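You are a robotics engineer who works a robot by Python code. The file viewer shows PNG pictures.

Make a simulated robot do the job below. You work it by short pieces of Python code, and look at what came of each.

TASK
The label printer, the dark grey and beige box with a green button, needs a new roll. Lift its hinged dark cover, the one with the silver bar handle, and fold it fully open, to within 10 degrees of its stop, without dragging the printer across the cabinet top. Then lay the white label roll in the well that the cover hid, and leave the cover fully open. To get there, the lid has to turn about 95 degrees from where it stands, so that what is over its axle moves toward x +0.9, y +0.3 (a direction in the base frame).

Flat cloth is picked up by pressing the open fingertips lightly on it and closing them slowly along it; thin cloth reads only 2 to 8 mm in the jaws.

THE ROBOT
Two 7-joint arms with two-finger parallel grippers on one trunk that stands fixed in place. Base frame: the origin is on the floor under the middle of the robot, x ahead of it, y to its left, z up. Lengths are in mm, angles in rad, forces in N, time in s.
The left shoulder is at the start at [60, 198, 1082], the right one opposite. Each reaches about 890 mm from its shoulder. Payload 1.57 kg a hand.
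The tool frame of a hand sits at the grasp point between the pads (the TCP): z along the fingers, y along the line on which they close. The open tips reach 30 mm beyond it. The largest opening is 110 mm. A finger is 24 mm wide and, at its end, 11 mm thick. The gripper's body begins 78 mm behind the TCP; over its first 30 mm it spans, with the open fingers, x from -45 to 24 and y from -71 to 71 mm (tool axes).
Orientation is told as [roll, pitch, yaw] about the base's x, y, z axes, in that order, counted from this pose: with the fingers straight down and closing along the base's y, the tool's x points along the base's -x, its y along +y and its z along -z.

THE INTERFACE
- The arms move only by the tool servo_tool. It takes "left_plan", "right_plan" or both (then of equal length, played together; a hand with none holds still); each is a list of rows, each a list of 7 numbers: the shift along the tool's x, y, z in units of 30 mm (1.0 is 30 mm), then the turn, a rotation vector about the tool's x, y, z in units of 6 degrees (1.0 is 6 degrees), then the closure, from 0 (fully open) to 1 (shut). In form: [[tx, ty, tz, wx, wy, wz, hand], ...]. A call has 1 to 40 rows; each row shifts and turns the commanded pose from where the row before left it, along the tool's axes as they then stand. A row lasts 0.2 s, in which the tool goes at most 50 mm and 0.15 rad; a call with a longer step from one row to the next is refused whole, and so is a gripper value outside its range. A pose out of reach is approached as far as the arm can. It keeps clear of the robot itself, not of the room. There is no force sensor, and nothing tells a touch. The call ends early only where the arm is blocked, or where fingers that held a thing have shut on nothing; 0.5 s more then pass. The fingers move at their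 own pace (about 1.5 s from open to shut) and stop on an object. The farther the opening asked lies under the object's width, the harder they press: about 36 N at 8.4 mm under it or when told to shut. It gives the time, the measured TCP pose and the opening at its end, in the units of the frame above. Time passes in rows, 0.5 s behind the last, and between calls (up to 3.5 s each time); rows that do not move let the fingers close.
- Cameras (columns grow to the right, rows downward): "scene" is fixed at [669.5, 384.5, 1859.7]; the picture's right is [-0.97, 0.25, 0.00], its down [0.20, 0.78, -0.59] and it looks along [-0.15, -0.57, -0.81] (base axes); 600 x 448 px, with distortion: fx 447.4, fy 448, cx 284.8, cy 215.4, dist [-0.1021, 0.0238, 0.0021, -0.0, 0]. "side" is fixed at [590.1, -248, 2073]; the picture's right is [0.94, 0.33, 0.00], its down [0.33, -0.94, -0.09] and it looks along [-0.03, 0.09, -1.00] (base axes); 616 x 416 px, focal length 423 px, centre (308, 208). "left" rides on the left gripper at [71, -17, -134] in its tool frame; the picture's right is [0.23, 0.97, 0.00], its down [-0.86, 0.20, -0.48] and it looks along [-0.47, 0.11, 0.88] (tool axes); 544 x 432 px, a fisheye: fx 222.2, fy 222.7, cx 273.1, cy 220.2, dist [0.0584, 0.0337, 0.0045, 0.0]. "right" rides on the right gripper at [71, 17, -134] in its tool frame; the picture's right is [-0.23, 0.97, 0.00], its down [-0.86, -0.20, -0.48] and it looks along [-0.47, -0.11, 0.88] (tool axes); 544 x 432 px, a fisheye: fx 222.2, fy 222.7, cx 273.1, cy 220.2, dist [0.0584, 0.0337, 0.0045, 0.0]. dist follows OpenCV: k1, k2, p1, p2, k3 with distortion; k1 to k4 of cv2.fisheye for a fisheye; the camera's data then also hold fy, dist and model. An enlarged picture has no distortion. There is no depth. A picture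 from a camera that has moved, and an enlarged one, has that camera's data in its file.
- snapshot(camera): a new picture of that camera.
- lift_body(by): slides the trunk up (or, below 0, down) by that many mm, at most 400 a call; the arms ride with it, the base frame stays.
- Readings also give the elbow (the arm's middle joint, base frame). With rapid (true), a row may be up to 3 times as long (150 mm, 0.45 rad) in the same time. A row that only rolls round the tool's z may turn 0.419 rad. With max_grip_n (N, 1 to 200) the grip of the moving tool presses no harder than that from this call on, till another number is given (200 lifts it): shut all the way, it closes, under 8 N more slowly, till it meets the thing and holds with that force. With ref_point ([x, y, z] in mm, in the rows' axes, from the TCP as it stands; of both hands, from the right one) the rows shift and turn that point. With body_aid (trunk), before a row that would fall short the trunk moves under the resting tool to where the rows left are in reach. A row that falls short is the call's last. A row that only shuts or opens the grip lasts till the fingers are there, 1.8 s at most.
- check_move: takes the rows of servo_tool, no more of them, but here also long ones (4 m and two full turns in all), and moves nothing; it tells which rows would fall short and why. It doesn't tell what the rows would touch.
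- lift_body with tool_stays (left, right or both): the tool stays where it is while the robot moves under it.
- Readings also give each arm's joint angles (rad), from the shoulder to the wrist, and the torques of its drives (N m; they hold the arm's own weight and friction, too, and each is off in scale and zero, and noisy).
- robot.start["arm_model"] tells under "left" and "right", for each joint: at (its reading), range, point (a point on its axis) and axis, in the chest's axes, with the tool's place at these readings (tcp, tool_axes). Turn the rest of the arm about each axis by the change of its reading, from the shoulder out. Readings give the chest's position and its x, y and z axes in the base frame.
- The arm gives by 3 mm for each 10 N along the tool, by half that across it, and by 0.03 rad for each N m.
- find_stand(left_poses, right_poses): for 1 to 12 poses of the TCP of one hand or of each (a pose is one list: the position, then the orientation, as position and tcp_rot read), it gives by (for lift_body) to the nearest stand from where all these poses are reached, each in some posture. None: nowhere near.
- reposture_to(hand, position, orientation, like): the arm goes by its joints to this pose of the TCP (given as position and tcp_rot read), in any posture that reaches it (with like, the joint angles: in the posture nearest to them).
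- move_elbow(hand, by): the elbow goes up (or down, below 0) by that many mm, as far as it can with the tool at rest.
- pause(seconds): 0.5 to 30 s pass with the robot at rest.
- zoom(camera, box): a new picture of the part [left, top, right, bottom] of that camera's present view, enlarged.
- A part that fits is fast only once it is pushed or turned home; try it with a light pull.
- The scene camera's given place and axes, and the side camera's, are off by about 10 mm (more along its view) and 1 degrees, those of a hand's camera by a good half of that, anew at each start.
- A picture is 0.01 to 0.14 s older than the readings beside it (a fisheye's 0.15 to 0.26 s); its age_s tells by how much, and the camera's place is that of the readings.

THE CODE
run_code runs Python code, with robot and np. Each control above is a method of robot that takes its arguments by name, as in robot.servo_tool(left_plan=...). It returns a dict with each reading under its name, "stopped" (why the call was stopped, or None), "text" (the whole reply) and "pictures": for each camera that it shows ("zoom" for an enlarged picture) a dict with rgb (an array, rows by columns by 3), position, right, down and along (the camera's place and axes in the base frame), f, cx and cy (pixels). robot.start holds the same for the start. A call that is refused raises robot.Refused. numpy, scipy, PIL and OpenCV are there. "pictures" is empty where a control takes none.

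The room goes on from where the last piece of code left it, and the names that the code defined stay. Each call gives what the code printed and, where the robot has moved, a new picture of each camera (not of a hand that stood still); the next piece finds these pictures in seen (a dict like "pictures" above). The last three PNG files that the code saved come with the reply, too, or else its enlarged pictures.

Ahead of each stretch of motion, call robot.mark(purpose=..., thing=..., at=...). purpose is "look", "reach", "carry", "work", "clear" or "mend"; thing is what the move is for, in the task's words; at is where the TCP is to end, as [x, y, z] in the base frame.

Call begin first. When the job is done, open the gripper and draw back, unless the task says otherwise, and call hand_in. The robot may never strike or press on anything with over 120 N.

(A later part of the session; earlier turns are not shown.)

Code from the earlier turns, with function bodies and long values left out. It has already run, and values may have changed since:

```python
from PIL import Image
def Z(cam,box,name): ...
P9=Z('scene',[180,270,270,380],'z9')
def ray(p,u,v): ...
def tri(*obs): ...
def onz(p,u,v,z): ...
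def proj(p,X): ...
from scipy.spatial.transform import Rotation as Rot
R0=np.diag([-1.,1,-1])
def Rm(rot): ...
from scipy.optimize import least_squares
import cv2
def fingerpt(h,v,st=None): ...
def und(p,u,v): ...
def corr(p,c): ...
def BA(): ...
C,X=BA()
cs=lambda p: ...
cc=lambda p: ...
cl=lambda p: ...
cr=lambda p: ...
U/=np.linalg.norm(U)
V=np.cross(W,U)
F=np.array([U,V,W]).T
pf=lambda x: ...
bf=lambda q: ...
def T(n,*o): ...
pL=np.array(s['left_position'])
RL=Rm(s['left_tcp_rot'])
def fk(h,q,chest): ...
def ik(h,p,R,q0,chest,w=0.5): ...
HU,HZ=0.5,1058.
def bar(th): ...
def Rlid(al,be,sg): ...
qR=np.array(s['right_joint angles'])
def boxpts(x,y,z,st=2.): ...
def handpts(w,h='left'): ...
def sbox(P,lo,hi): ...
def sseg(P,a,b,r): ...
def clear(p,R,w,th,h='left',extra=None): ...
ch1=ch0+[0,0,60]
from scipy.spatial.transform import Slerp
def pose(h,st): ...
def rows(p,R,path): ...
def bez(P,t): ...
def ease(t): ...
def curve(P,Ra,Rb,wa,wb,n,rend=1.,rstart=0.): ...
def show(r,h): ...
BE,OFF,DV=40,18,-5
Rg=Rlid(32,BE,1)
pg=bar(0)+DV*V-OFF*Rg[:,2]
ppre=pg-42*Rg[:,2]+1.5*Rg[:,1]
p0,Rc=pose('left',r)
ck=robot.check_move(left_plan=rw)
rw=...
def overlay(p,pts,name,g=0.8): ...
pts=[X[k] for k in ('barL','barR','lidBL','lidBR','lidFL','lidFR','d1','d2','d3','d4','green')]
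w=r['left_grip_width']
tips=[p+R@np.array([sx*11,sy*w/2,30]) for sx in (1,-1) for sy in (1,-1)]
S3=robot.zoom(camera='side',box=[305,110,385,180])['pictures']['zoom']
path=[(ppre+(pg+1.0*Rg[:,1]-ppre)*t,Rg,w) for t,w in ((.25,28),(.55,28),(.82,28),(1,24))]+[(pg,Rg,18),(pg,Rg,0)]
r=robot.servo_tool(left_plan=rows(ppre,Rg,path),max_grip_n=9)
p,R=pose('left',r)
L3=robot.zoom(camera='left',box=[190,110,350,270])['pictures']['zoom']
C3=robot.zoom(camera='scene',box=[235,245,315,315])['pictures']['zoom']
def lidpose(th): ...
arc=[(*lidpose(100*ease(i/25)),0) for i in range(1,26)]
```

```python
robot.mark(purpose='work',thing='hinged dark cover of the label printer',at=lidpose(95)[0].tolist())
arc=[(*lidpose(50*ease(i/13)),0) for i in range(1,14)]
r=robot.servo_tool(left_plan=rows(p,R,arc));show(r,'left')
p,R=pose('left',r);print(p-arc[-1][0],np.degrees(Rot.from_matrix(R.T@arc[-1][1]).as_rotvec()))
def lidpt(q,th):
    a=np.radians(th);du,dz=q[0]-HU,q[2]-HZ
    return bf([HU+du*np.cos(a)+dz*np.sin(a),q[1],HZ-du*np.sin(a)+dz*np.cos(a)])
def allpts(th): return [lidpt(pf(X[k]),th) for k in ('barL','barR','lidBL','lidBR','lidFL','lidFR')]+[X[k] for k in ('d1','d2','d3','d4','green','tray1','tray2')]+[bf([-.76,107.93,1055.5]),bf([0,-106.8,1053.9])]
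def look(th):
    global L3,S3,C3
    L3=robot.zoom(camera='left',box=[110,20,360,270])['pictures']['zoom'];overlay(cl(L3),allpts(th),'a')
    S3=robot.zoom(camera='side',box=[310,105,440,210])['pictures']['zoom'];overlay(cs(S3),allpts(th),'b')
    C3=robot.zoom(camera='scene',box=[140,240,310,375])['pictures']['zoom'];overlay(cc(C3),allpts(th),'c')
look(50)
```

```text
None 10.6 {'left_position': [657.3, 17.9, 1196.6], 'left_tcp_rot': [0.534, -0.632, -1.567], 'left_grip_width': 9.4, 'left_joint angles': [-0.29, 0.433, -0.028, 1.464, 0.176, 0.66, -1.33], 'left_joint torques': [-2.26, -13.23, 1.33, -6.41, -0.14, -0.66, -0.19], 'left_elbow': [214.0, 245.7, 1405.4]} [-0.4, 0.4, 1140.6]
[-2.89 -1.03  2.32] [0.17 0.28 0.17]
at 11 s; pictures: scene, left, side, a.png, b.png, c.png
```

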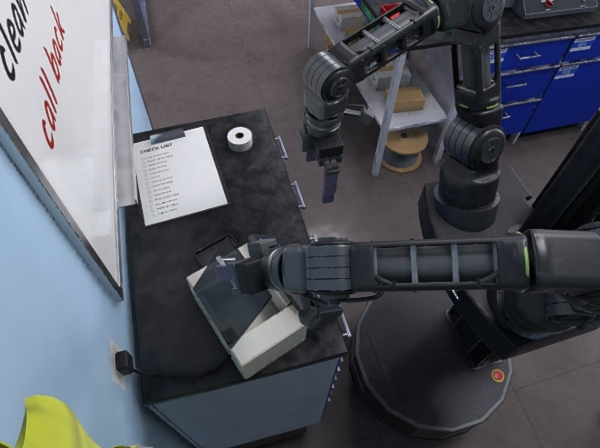

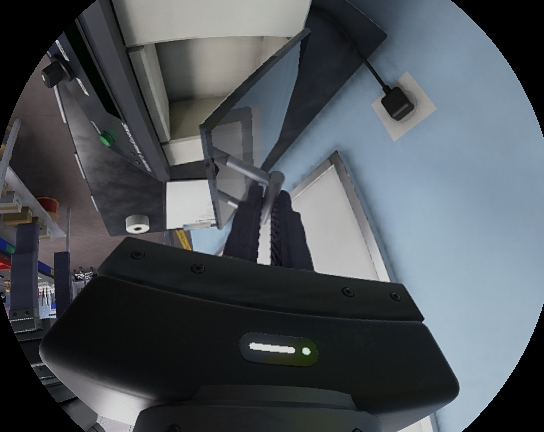

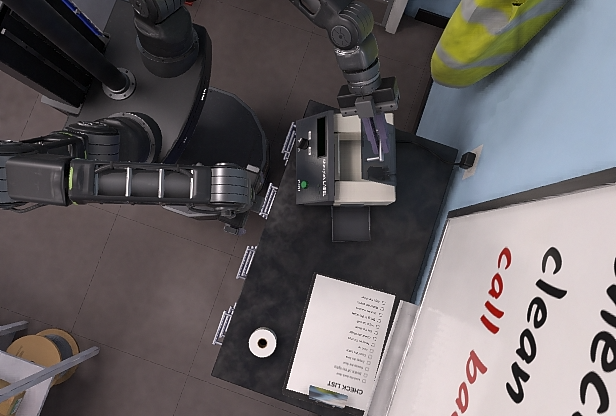

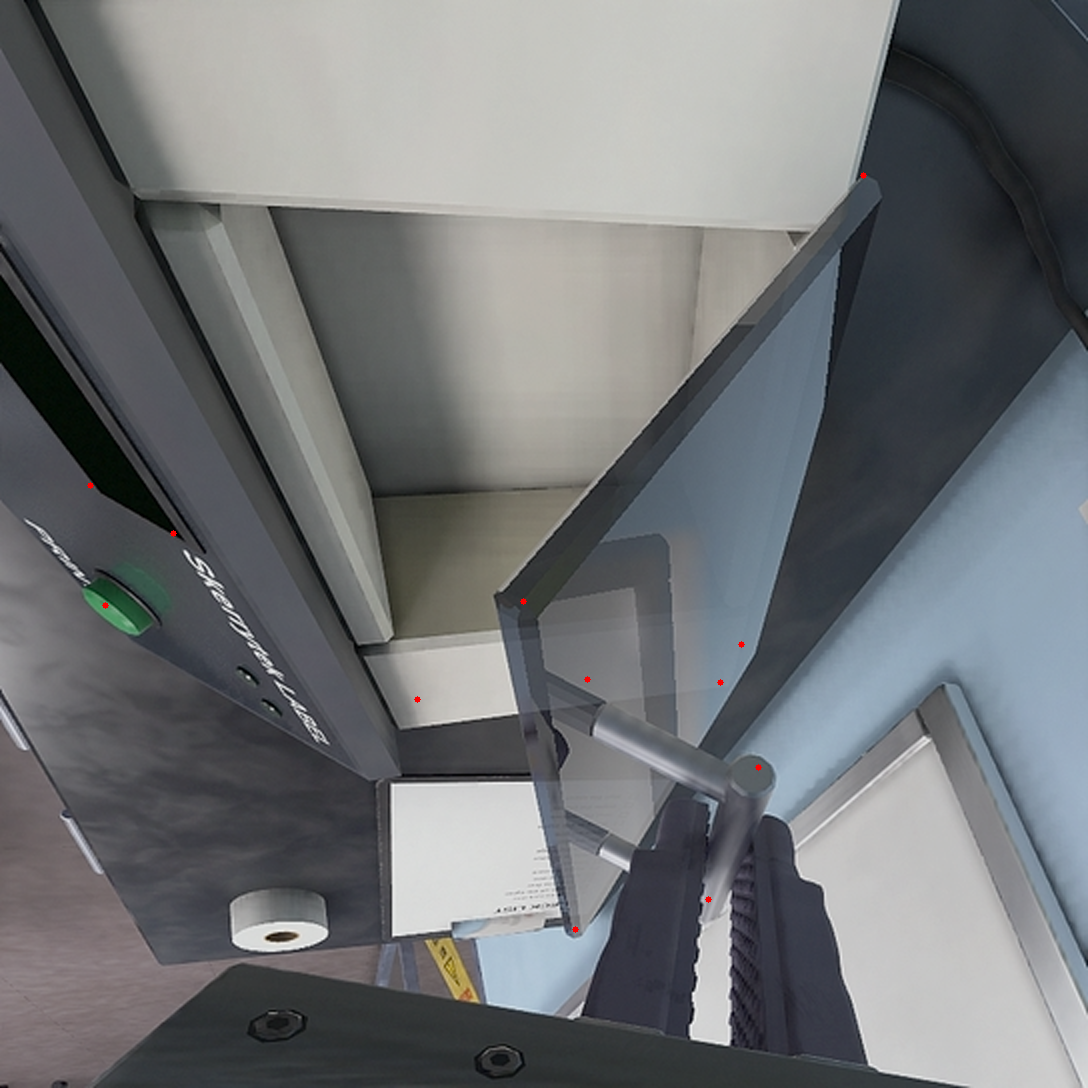

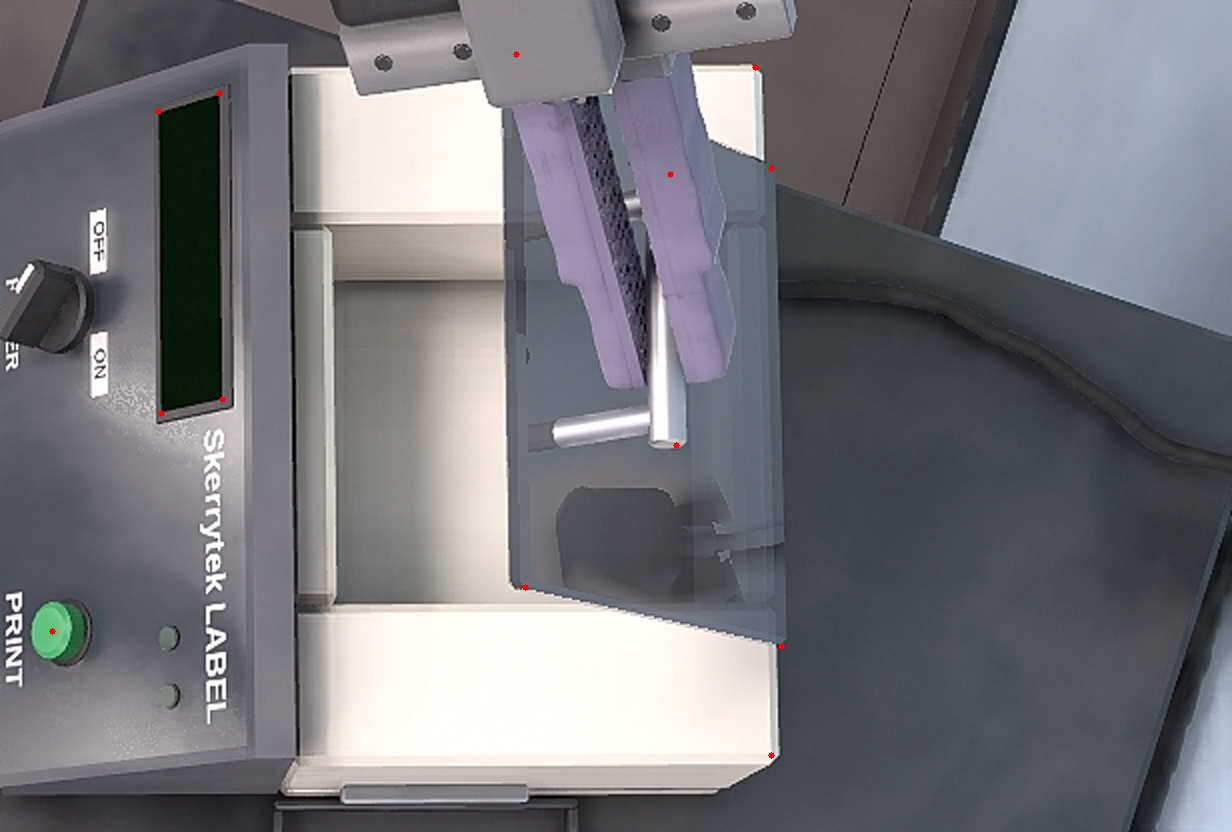

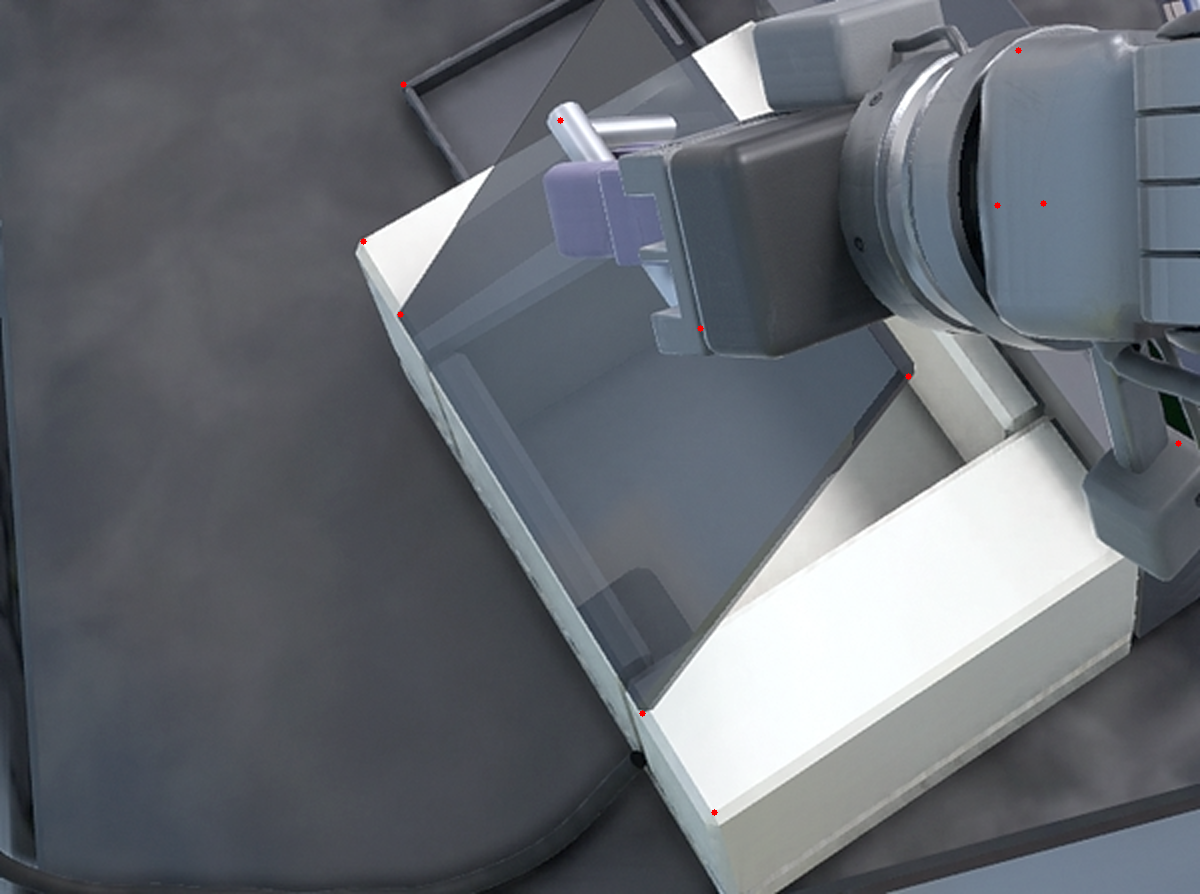

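```python
obs=[('barR',cs(S3),668,445),('barR',cc(C3),561,113),('barL',cl(L3),753,775),('lidFR',cs(S3),520,588),('lidBR',cs(S3),786,646),('lidBL',cs(S3),776,168),('lidFL',cc(C3),910,372),('lidBL',cc(C3),641,711),('lidBR',cc(C3),399,313),('lidFL',cl(L3),521,604),('lidBL',cl(L3),878,183)]
def fit(x):
    out=[]
    for k,pp,u,v in obs:
        q=pf(X[k]);a=np.radians(x[2]);du,dz=q[0]-x[0],q[2]-x[1]
        out+=list(proj(pp,bf([x[0]+du*np.cos(a)+dz*np.sin(a),q[1],x[1]-du*np.sin(a)+dz*np.cos(a)]))-[u/2,v/2])
    return np.array(out)
so=least_squares(fit,[0.5,1058,50],loss='soft_l1');print(so.x,so.fun)
T('barR',(cs(S3),334,222.5),(cc(C3),280.5,56.5));print(pf(bar(50)),pf(p+OFF*R[:,2]))
print('floor',T('floor FR',(cl(L3),372/2,497/2),(cc(P9),428,38)))
for z in (975,980,985): print(z,pf(onz(cl(L3),372/2,497/2,z)),pf(onz(cs(S3),400/2,280/2,z)))
print('rim',pf(onz(cs(S3),400/2,224/2,1052)),pf(onz(cs(S3),400/2,604/2,1052)),pf(onz(cs(S3),334/2,400/2,1052)))
```

```text
[   3.57 1058.21   48.96] [ 1.98 -0.36  1.42  1.27  0.55 -0.28  0.73 -0.24  0.18 -0.5   0.04 -0.76  0.97  0.35 -1.14  0.67 -1.26 -0.11 -2.63  1.13 -3.93 -0.43]
barR [ -51.84  -37.95 1183.36] [ 678.85  -21.72 1183.36] [0.8 0.8]
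[ -50.43   -0.   1181.7 ] [ -53.47   -5.09 1184.1 ]
floor FR [-127.95  -51.02  996.07] [611.28 -59.1  996.07] [0.7 0.7]
floor [611.28 -59.1  996.07]
975 [-131.54  -68.56  975.  ] [-104.19   61.63  975.  ]
980 [-130.85  -64.48  980.  ] [-104.66   60.33  980.  ]
985 [-130.16  -60.4   985.  ] [-105.13   59.04  985.  ]
rim [-111.3   59.4 1052. ] [-112.58  -59.67 1052.  ] [-132.25    3.97 1052.  ]
at 11 s; pictures: none, as the robot has not moved
```

```python
HU,HZ=3.3,1058.5
print(lidpose(49)[0]-p)
arc=[(*lidpose(49+(91-49)*ease(i/11)),0) for i in range(1,12)]
r=robot.servo_tool(left_plan=rows(p,R,arc),max_grip_n=6);show(r,'left')
p,R=pose('left',r);print(F.T@(p-arc[-1][0]),np.degrees(Rot.from_matrix(R.T@arc[-1][1]).as_rotvec()))
look(91)
```

```text
[ 1.38  0.5  -0.96]
None 13.3 {'left_position': [755.3, 52.0, 1198.6], 'left_tcp_rot': [0.39, -0.652, -1.475], 'left_grip_width': 9.4, 'left_joint angles': [-0.176, 0.904, -0.026, 0.611, 0.201, 1.141, -1.3], 'left_joint torques': [-5.83, -25.0, 3.27, -7.56, 0.73, -0.42, -0.51], 'left_elbow': [319.7, 211.9, 1307.0]} [2.3, 0.2, 1141.2]
[ 3.3  -0.06 -2.6 ] [-0.14 -0.55  0.47]
at 13 s; pictures: scene, left, side, a.png, b.png, c.png
```

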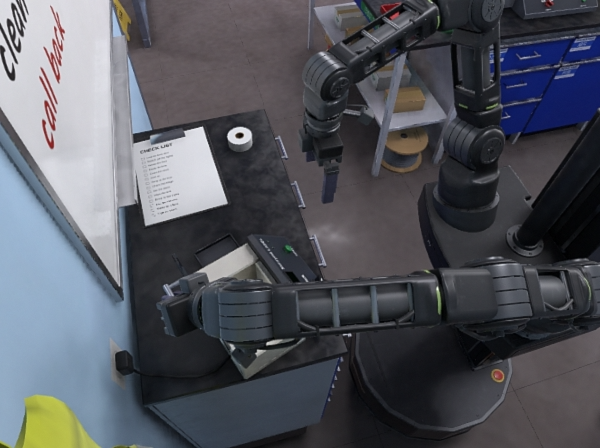

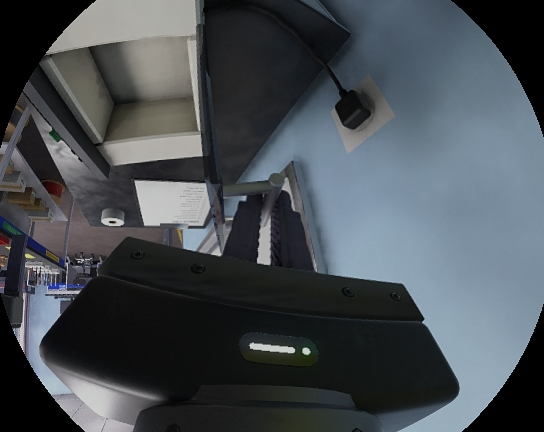

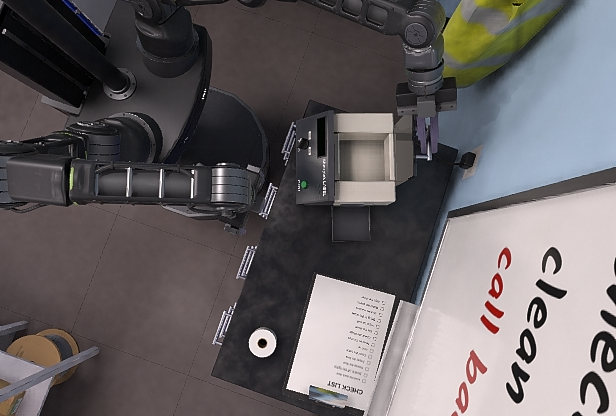

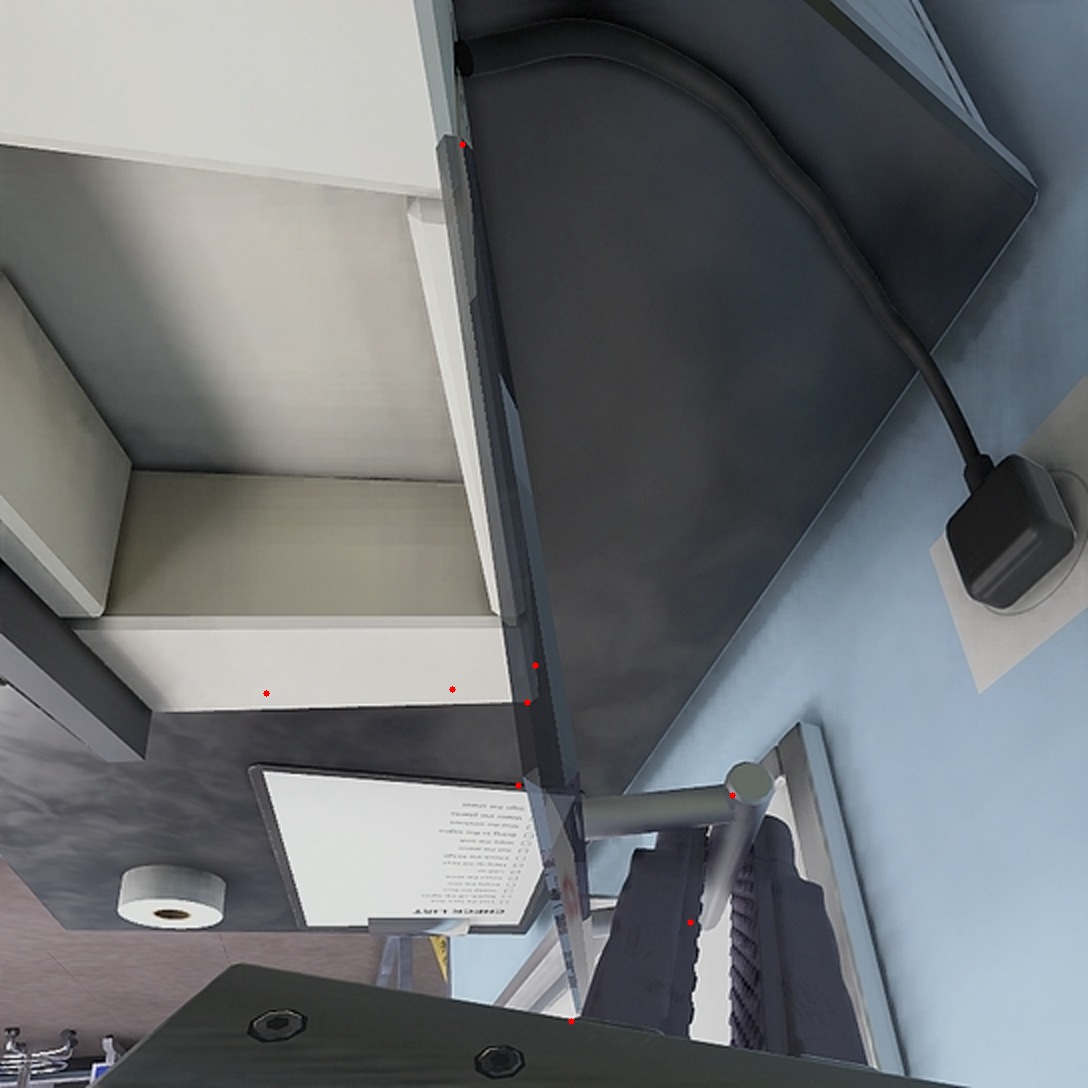

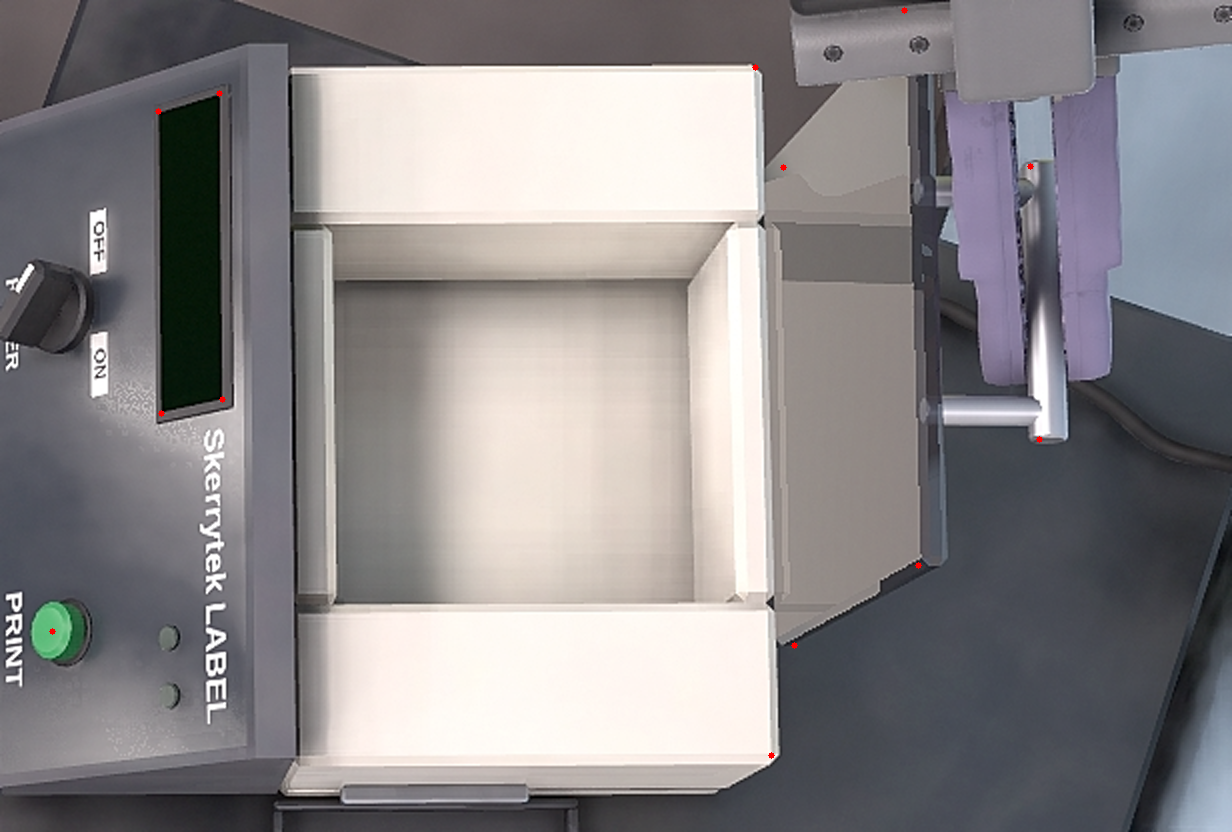

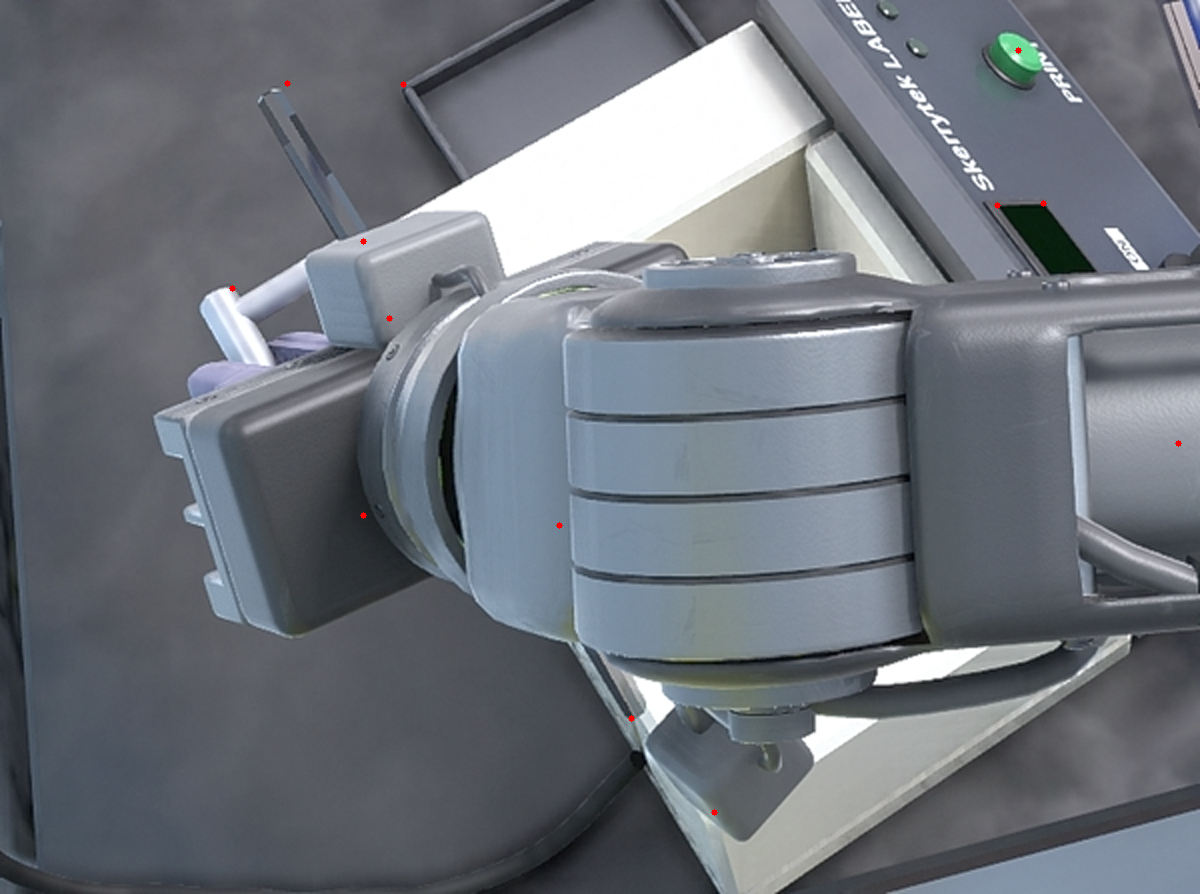

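```python
obs=[('barR',cs(S3),1050,440),('barL',cs(S3),1040,162),('barR',cc(C3),217,302),('barL',cl(L3),749,782),('lidFR',cs(S3),944,563),('lidFR',cc(C3),260,98)]
so=least_squares(fit,[2,1058,93],loss='soft_l1');print(so.x,so.fun)
a=T('barR',(cs(S3),525,220),(cc(C3),108.5,151));b=T('lidFR',(cs(S3),472,281.5),(cc(C3),130,49))
T('barL',(cs(S3),520,81),(cl(L3),374.5,391))
print(pf(p+OFF*R[:,2]))
print('inner top',pf(onz(cs(S3),922/2,557/2,b[2])),'inner bottom',pf(onz(cs(S3),778/2,640/2,1058)))
```

```text
[  -1.42 1065.95   98.61] [ 0.43  1.02  1.06  3.92  1.98 -0.24  0.37 -0.24  0.81  0.53  1.68 -3.15]
barR [  49.96  -37.17 1185.47] [ 774.73   12.52 1185.47] [0.7 0.7]
lidFR [  15.68  -73.8  1205.11] [ 754.41  -33.36 1205.11] [0.7 0.7]
barL [  48.69   39.01 1186.16] [ 748.46   84.04 1186.16] [0. 0.]
[  48.86   -4.93 1185.37]
inner top [   9.33  -71.97 1205.11] inner bottom [   1.83  -71.94 1058.  ]
at 13 s; pictures: none, as the robot has not moved
```

```python
HU,HZ=2.8,1058.5
def step(p,R,dth,dal,n=3):
    b=p+OFF*R[:,2];out=[]
    for i in range(1,n+1):
        b2=lidpt(pf(b),dth*i/n);R2_=Rot.from_rotvec(V*np.radians(dal*i/n)).as_matrix()@R
        out.append((b2-OFF*R2_[:,2],R2_,0))
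    return out
arc=step(p,R,3.2,1.0)
robot.mark(purpose='work',thing='hinged dark cover of the label printer',at=arc[-1][0].tolist())
r=robot.servo_tool(left_plan=rows(p,R,arc),max_grip_n=4);show(r,'left')
p,R=pose('left',r);print(F.T@(p-arc[-1][0]),np.degrees(Rot.from_matrix(R.T@arc[-1][1]).as_rotvec()))
look(96.5)
```

```text
None 14.2 {'left_position': [760.0, 53.7, 1198.1], 'left_tcp_rot': [0.372, -0.654, -1.472], 'left_grip_width': 9.4, 'left_joint angles': [-0.166, 0.984, -0.023, 0.463, 0.206, 1.223, -1.292], 'left_joint torques': [-5.08, -23.77, 1.27, -7.24, 0.23, -1.45, -0.24], 'left_elbow': [331.6, 208.4, 1287.3]} [1.2, 0.1, 1140.5]
[-2.24  0.06  2.2 ] [-0.16  0.06 -0.47]
at 14 s; pictures: scene, left, side, a.png, b.png, c.png
```

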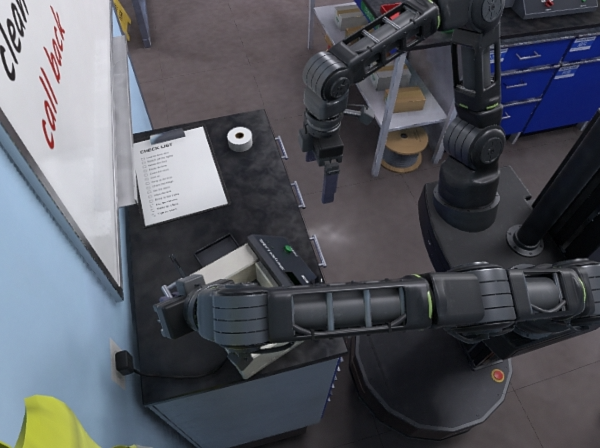

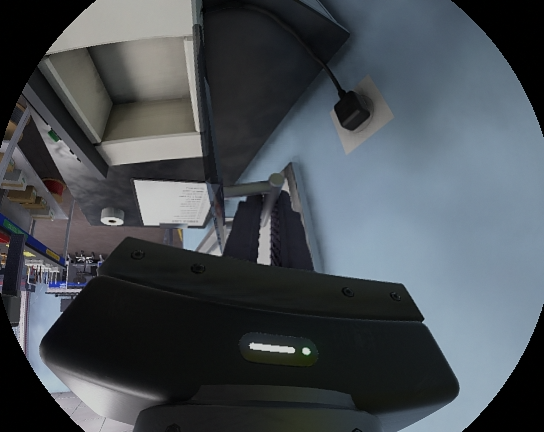

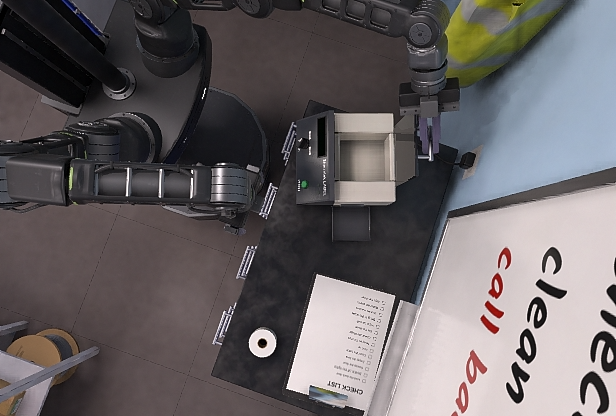

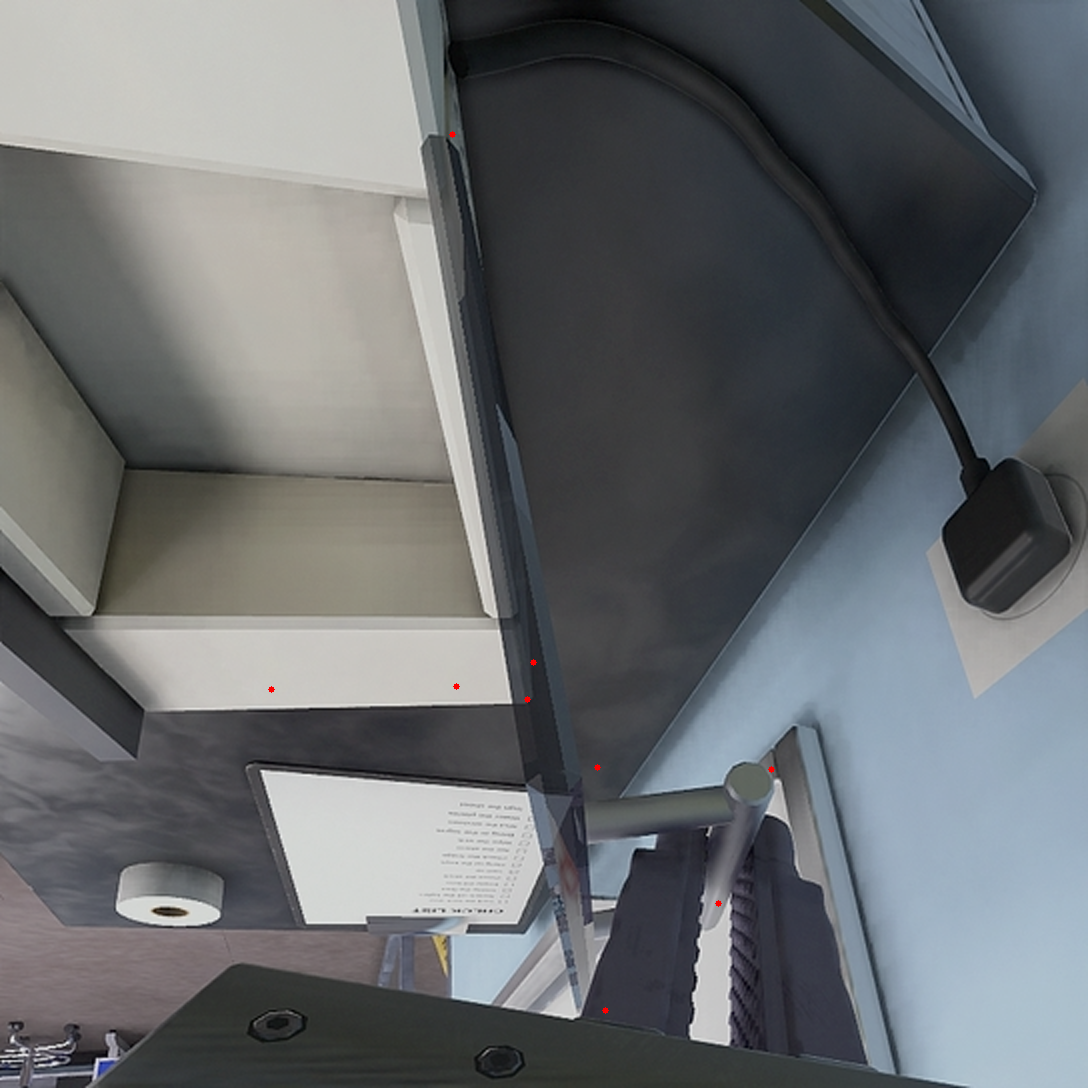

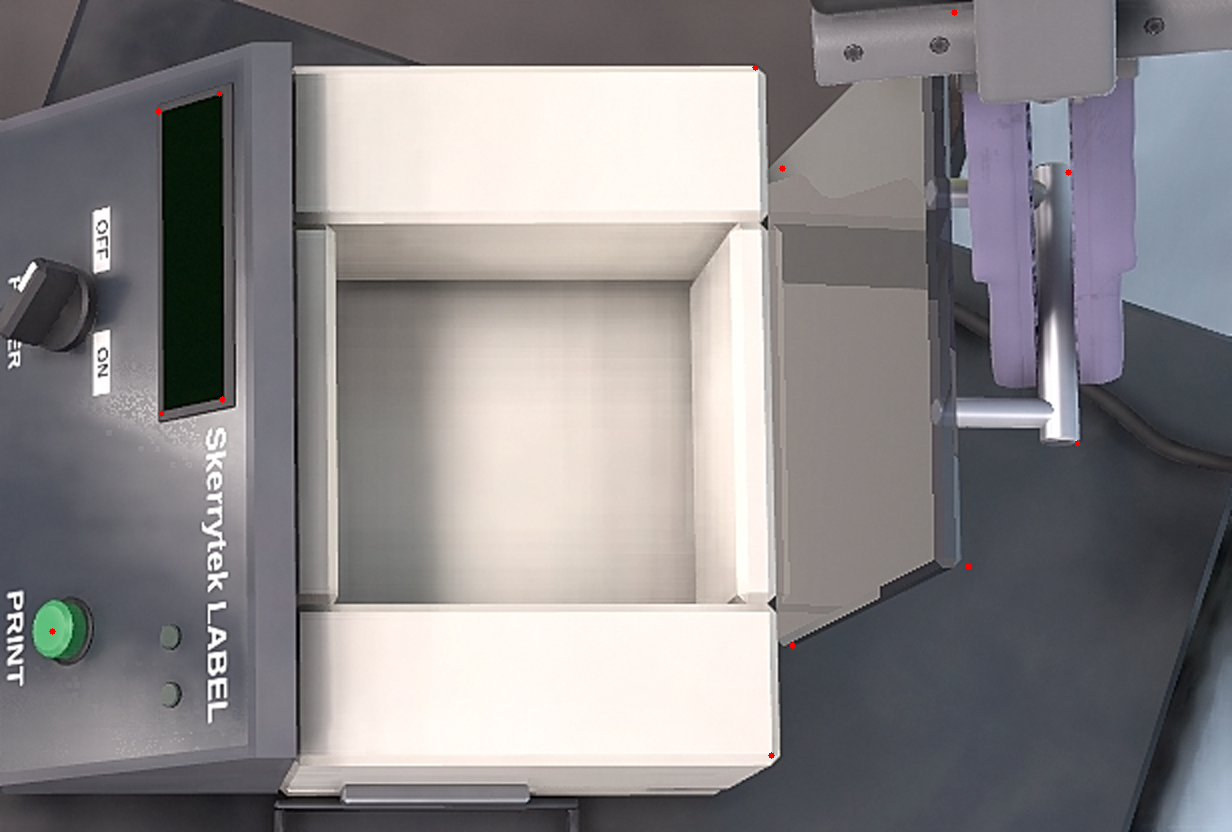

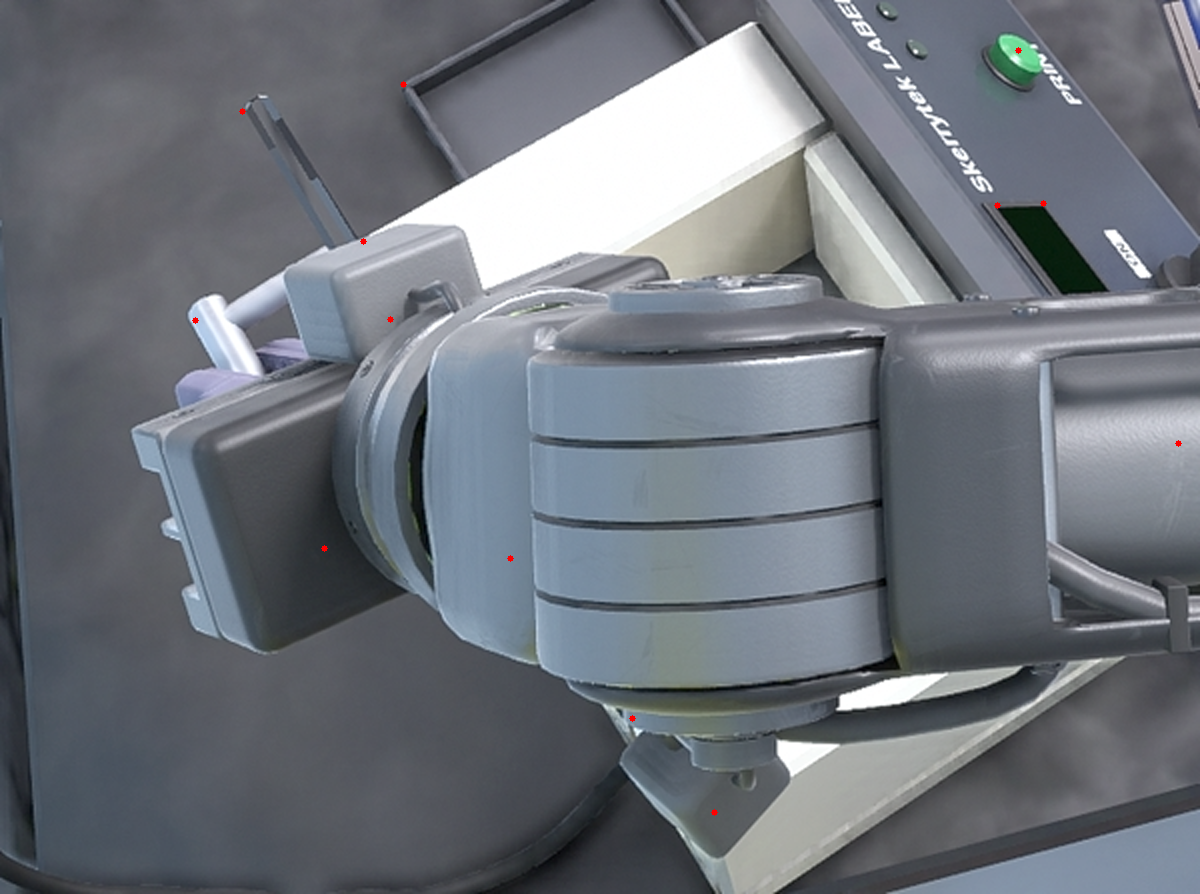

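```python
def Rroll(yaw,t): return Rot.from_euler('z',yaw,degrees=True).as_matrix()@Rot.from_euler('y',-t,degrees=True).as_matrix()@R0
YAW=np.degrees(np.arctan2(U[1],U[0]));TILT=18
Rr=Rroll(-15,TILT);Rp=Rroll(YAW,TILT)
rc=np.array([*X['roll'][:2],976.]);pr=rc-19.5*Rr[:,2]
pp_=bf([-68,0,976+25.5])-19.5*Rp[:,2]
for nm,a,b in (('pre',pr-70*Rr[:,2],Rr),('grasp',pr,Rr),('above',pp_+[0,0,105],Rp),('place',pp_,Rp)):
    q,e=ik('right',a,b,qR,ch1);print(nm,a,q,round(e,1),clear(a,b,76,95,'right'))
pl,Rl=p.copy(),R.copy()
p1=pl-70*Rl[:,2]
Rrest=Rlid(20,25,1);prest=np.array([560,270,1260.])
lp=[(pl,Rl,25)]+[(pl-d*Rl[:,2],Rl,25) for d in (8,24,46,70)]
n2=14
sl=Slerp([0,1],Rot.from_matrix([Rl,Rrest]))
for i in range(1,n2+1):
    t=i/n2;t=t+0.6*t*t*(1-t)
    lp.append((bez([p1,p1-70*Rl[:,2],prest+[60,-30,25],prest],t),sl(ease(i/n2)).as_matrix(),25))
for a,b,w in lp: c=clear(a,b,w,95);print(a,min(c.items(),key=lambda k:k[1]),ik('left',a,b,np.array(r['left_joint angles']),ch1)[0])
pR0,RR0=pose('right',r);prepre=pr-65*Rr[:,2]
rp=[(pR0,RR0,110)]*5+curve([pR0,pR0+[20,-120,0],prepre-70*Rr[:,2],prepre],RR0,Rr,110,100,n2)
print(robot.check_move(left_plan=rows(pl,Rl,lp),right_plan=rows(pR0,RR0,rp))['text'])
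print('roll check',proj(cl(L3),X['roll'])*2)
```

```text
pre [ 533.49 -499.77 1061.12] [ 0.38  0.29 -0.13  1.54 -0.23  0.85 -0.18] 0.0 {'lid': 435.8, 'postL': 519.8, 'postR': 473.2, 'bar': 493.6, 'con': 271.1, 'knob': 404.5, 'btn': 323.8, 'body': 324.6, 'floor': 383.3}
grasp [ 554.38 -505.37  994.55] [ 0.47  0.43 -0.07  1.51 -0.26  0.73 -0.16] 0.0 {'lid': 429.4, 'postL': 520.6, 'postR': 473.5, 'bar': 493.6, 'con': 269.2, 'knob': 401.5, 'btn': 314.4, 'body': 315.4, 'floor': 366.2}
above [ 645.42    6.82 1125.05] [-0.39  0.76  0.09  1.1  -0.44  1.15  0.22] 0.0 {'lid': 56.1, 'postL': 72.4, 'postR': 72.4, 'bar': 108.0, 'con': 72.1, 'knob': 145.5, 'btn': 144.8, 'body': 39.2, 'floor': 110.8}
place [ 645.42    6.82 1020.05] [-0.32  0.82  0.1   1.3  -0.52  0.9   0.3 ] 0.0 {'lid': 58.7, 'postL': 89.0, 'postR': 89.0, 'bar': 122.5, 'con': 27.7, 'knob': 55.1, 'btn': 80.8, 'body': 5.0, 'floor': 5.8}
[ 760.    53.7 1198.1] ('lid', -0.5) [-0.16  1.01  0.    0.42  0.18  1.24 -1.28]
[ 756.66   57.93 1204.01] ('lid', -0.5) [-0.16  0.98  0.    0.45  0.18  1.24 -1.29]
[ 749.98   66.38 1215.84] ('lid', -0.2) [-0.15  0.94  0.01  0.49  0.18  1.24 -1.29]
[ 740.79   77.99 1232.11] ('lid', 4.9) [-0.14  0.89  0.01  0.53  0.18  1.26 -1.29]
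[ 730.77   90.67 1249.86] ('lid', 9.4) [-0.13  0.84  0.02  0.55  0.17  1.29 -1.29]
[ 723.42  100.09 1260.28] ('lid', 19.2) [-0.13  0.8   0.02  0.57  0.16  1.31 -1.29]
[ 713.89  112.43 1269.06] ('lid', 27.5) [-0.12  0.75  0.02  0.62  0.16  1.31 -1.29]
[ 702.31  127.35 1275.86] ('lid', 36.6) [-0.11  0.68  0.01  0.69  0.15  1.3  -1.31]
[ 688.94  144.3  1280.53] ('lid', 52.3) [-0.1   0.61 -0.    0.78  0.15  1.3  -1.32]
[ 674.18  162.5  1283.11] ('lid', 69.0) [-0.09  0.54 -0.02  0.87  0.14  1.28 -1.34]
[ 658.52  181.1  1283.74] ('lid', 85.5) [-0.08  0.47 -0.03  0.96  0.14  1.27 -1.37]
[ 642.5   199.23 1282.73] ('lid', 104.0) [-0.07  0.4  -0.05  1.04  0.13  1.26 -1.39]
[ 626.68  216.1  1280.4 ] ('lid', 121.3) [-0.07  0.33 -0.07  1.12  0.12  1.24 -1.41]
[ 611.58  231.06 1277.17] ('lid', 138.1) [-0.06  0.28 -0.09  1.19  0.11  1.23 -1.43]
[ 597.65  243.68 1273.41] ('lid', 153.0) [-0.06  0.23 -0.11  1.26  0.09  1.22 -1.45]
[ 585.28  253.75 1269.51] ('lid', 165.9) [-0.06  0.18 -0.12  1.32  0.08  1.2  -1.46]
[ 574.75  261.31 1265.8 ] ('lid', 176.5) [-0.06  0.14 -0.13  1.37  0.06  1.19 -1.46]
[ 566.28  266.61 1262.55] ('lid', 184.6) [-0.06  0.11 -0.13  1.41  0.04  1.18 -1.47]
[ 560.  270. 1260.] ('lid', 190.3) [-0.06  0.09 -0.13  1.44  0.03  1.17 -1.47]
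every row is in reach
roll check [173.27 905.64]
at 14 s; pictures: scene, side
```

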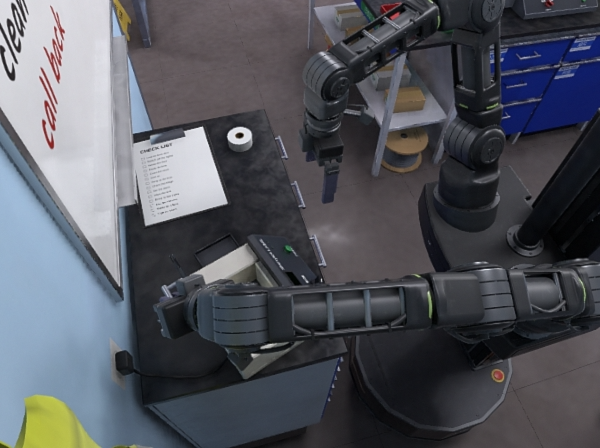

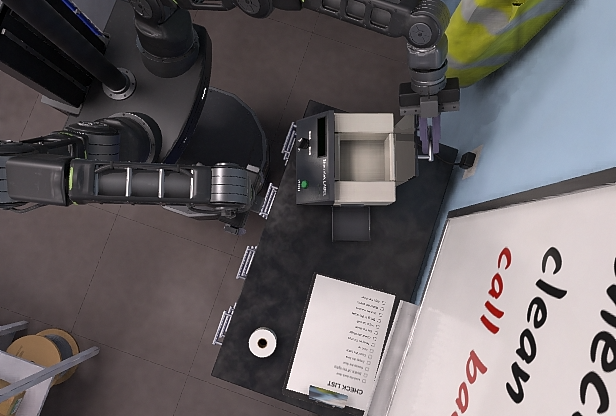

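```python
lp2=[(a,b,22 if i<6 else 22+(80-22)*min(1,(i-5)/9)) for i,(a,b,w) in enumerate(lp)]
robot.mark(purpose='clear',thing='silver bar handle of the printer cover',at=prest.tolist())
r=robot.servo_tool(left_plan=rows(pl,Rl,lp2));show(r,'left')
S3=robot.zoom(camera='side',box=[310,105,440,210])['pictures']['zoom'];overlay(cs(S3),allpts(95),'b')
C3=robot.zoom(camera='scene',box=[140,240,310,375])['pictures']['zoom'];overlay(cc(C3),allpts(95),'c')
```

```text
None 18.8 {'left_position': [563.9, 271.1, 1256.0], 'left_tcp_rot': [0.388, -0.414, -1.4], 'left_grip_width': 80.1, 'left_joint angles': [-0.024, 0.087, -0.101, 1.447, 0.037, 1.157, -1.48], 'left_joint torques': [-2.8, -14.02, 3.03, -7.84, 0.33, -0.34, 0.11], 'left_elbow': [121.2, 307.8, 1427.3]} [2.1, 0.2, 1141.6]
at 19 s; pictures: scene, left, side, b.png, c.png
```

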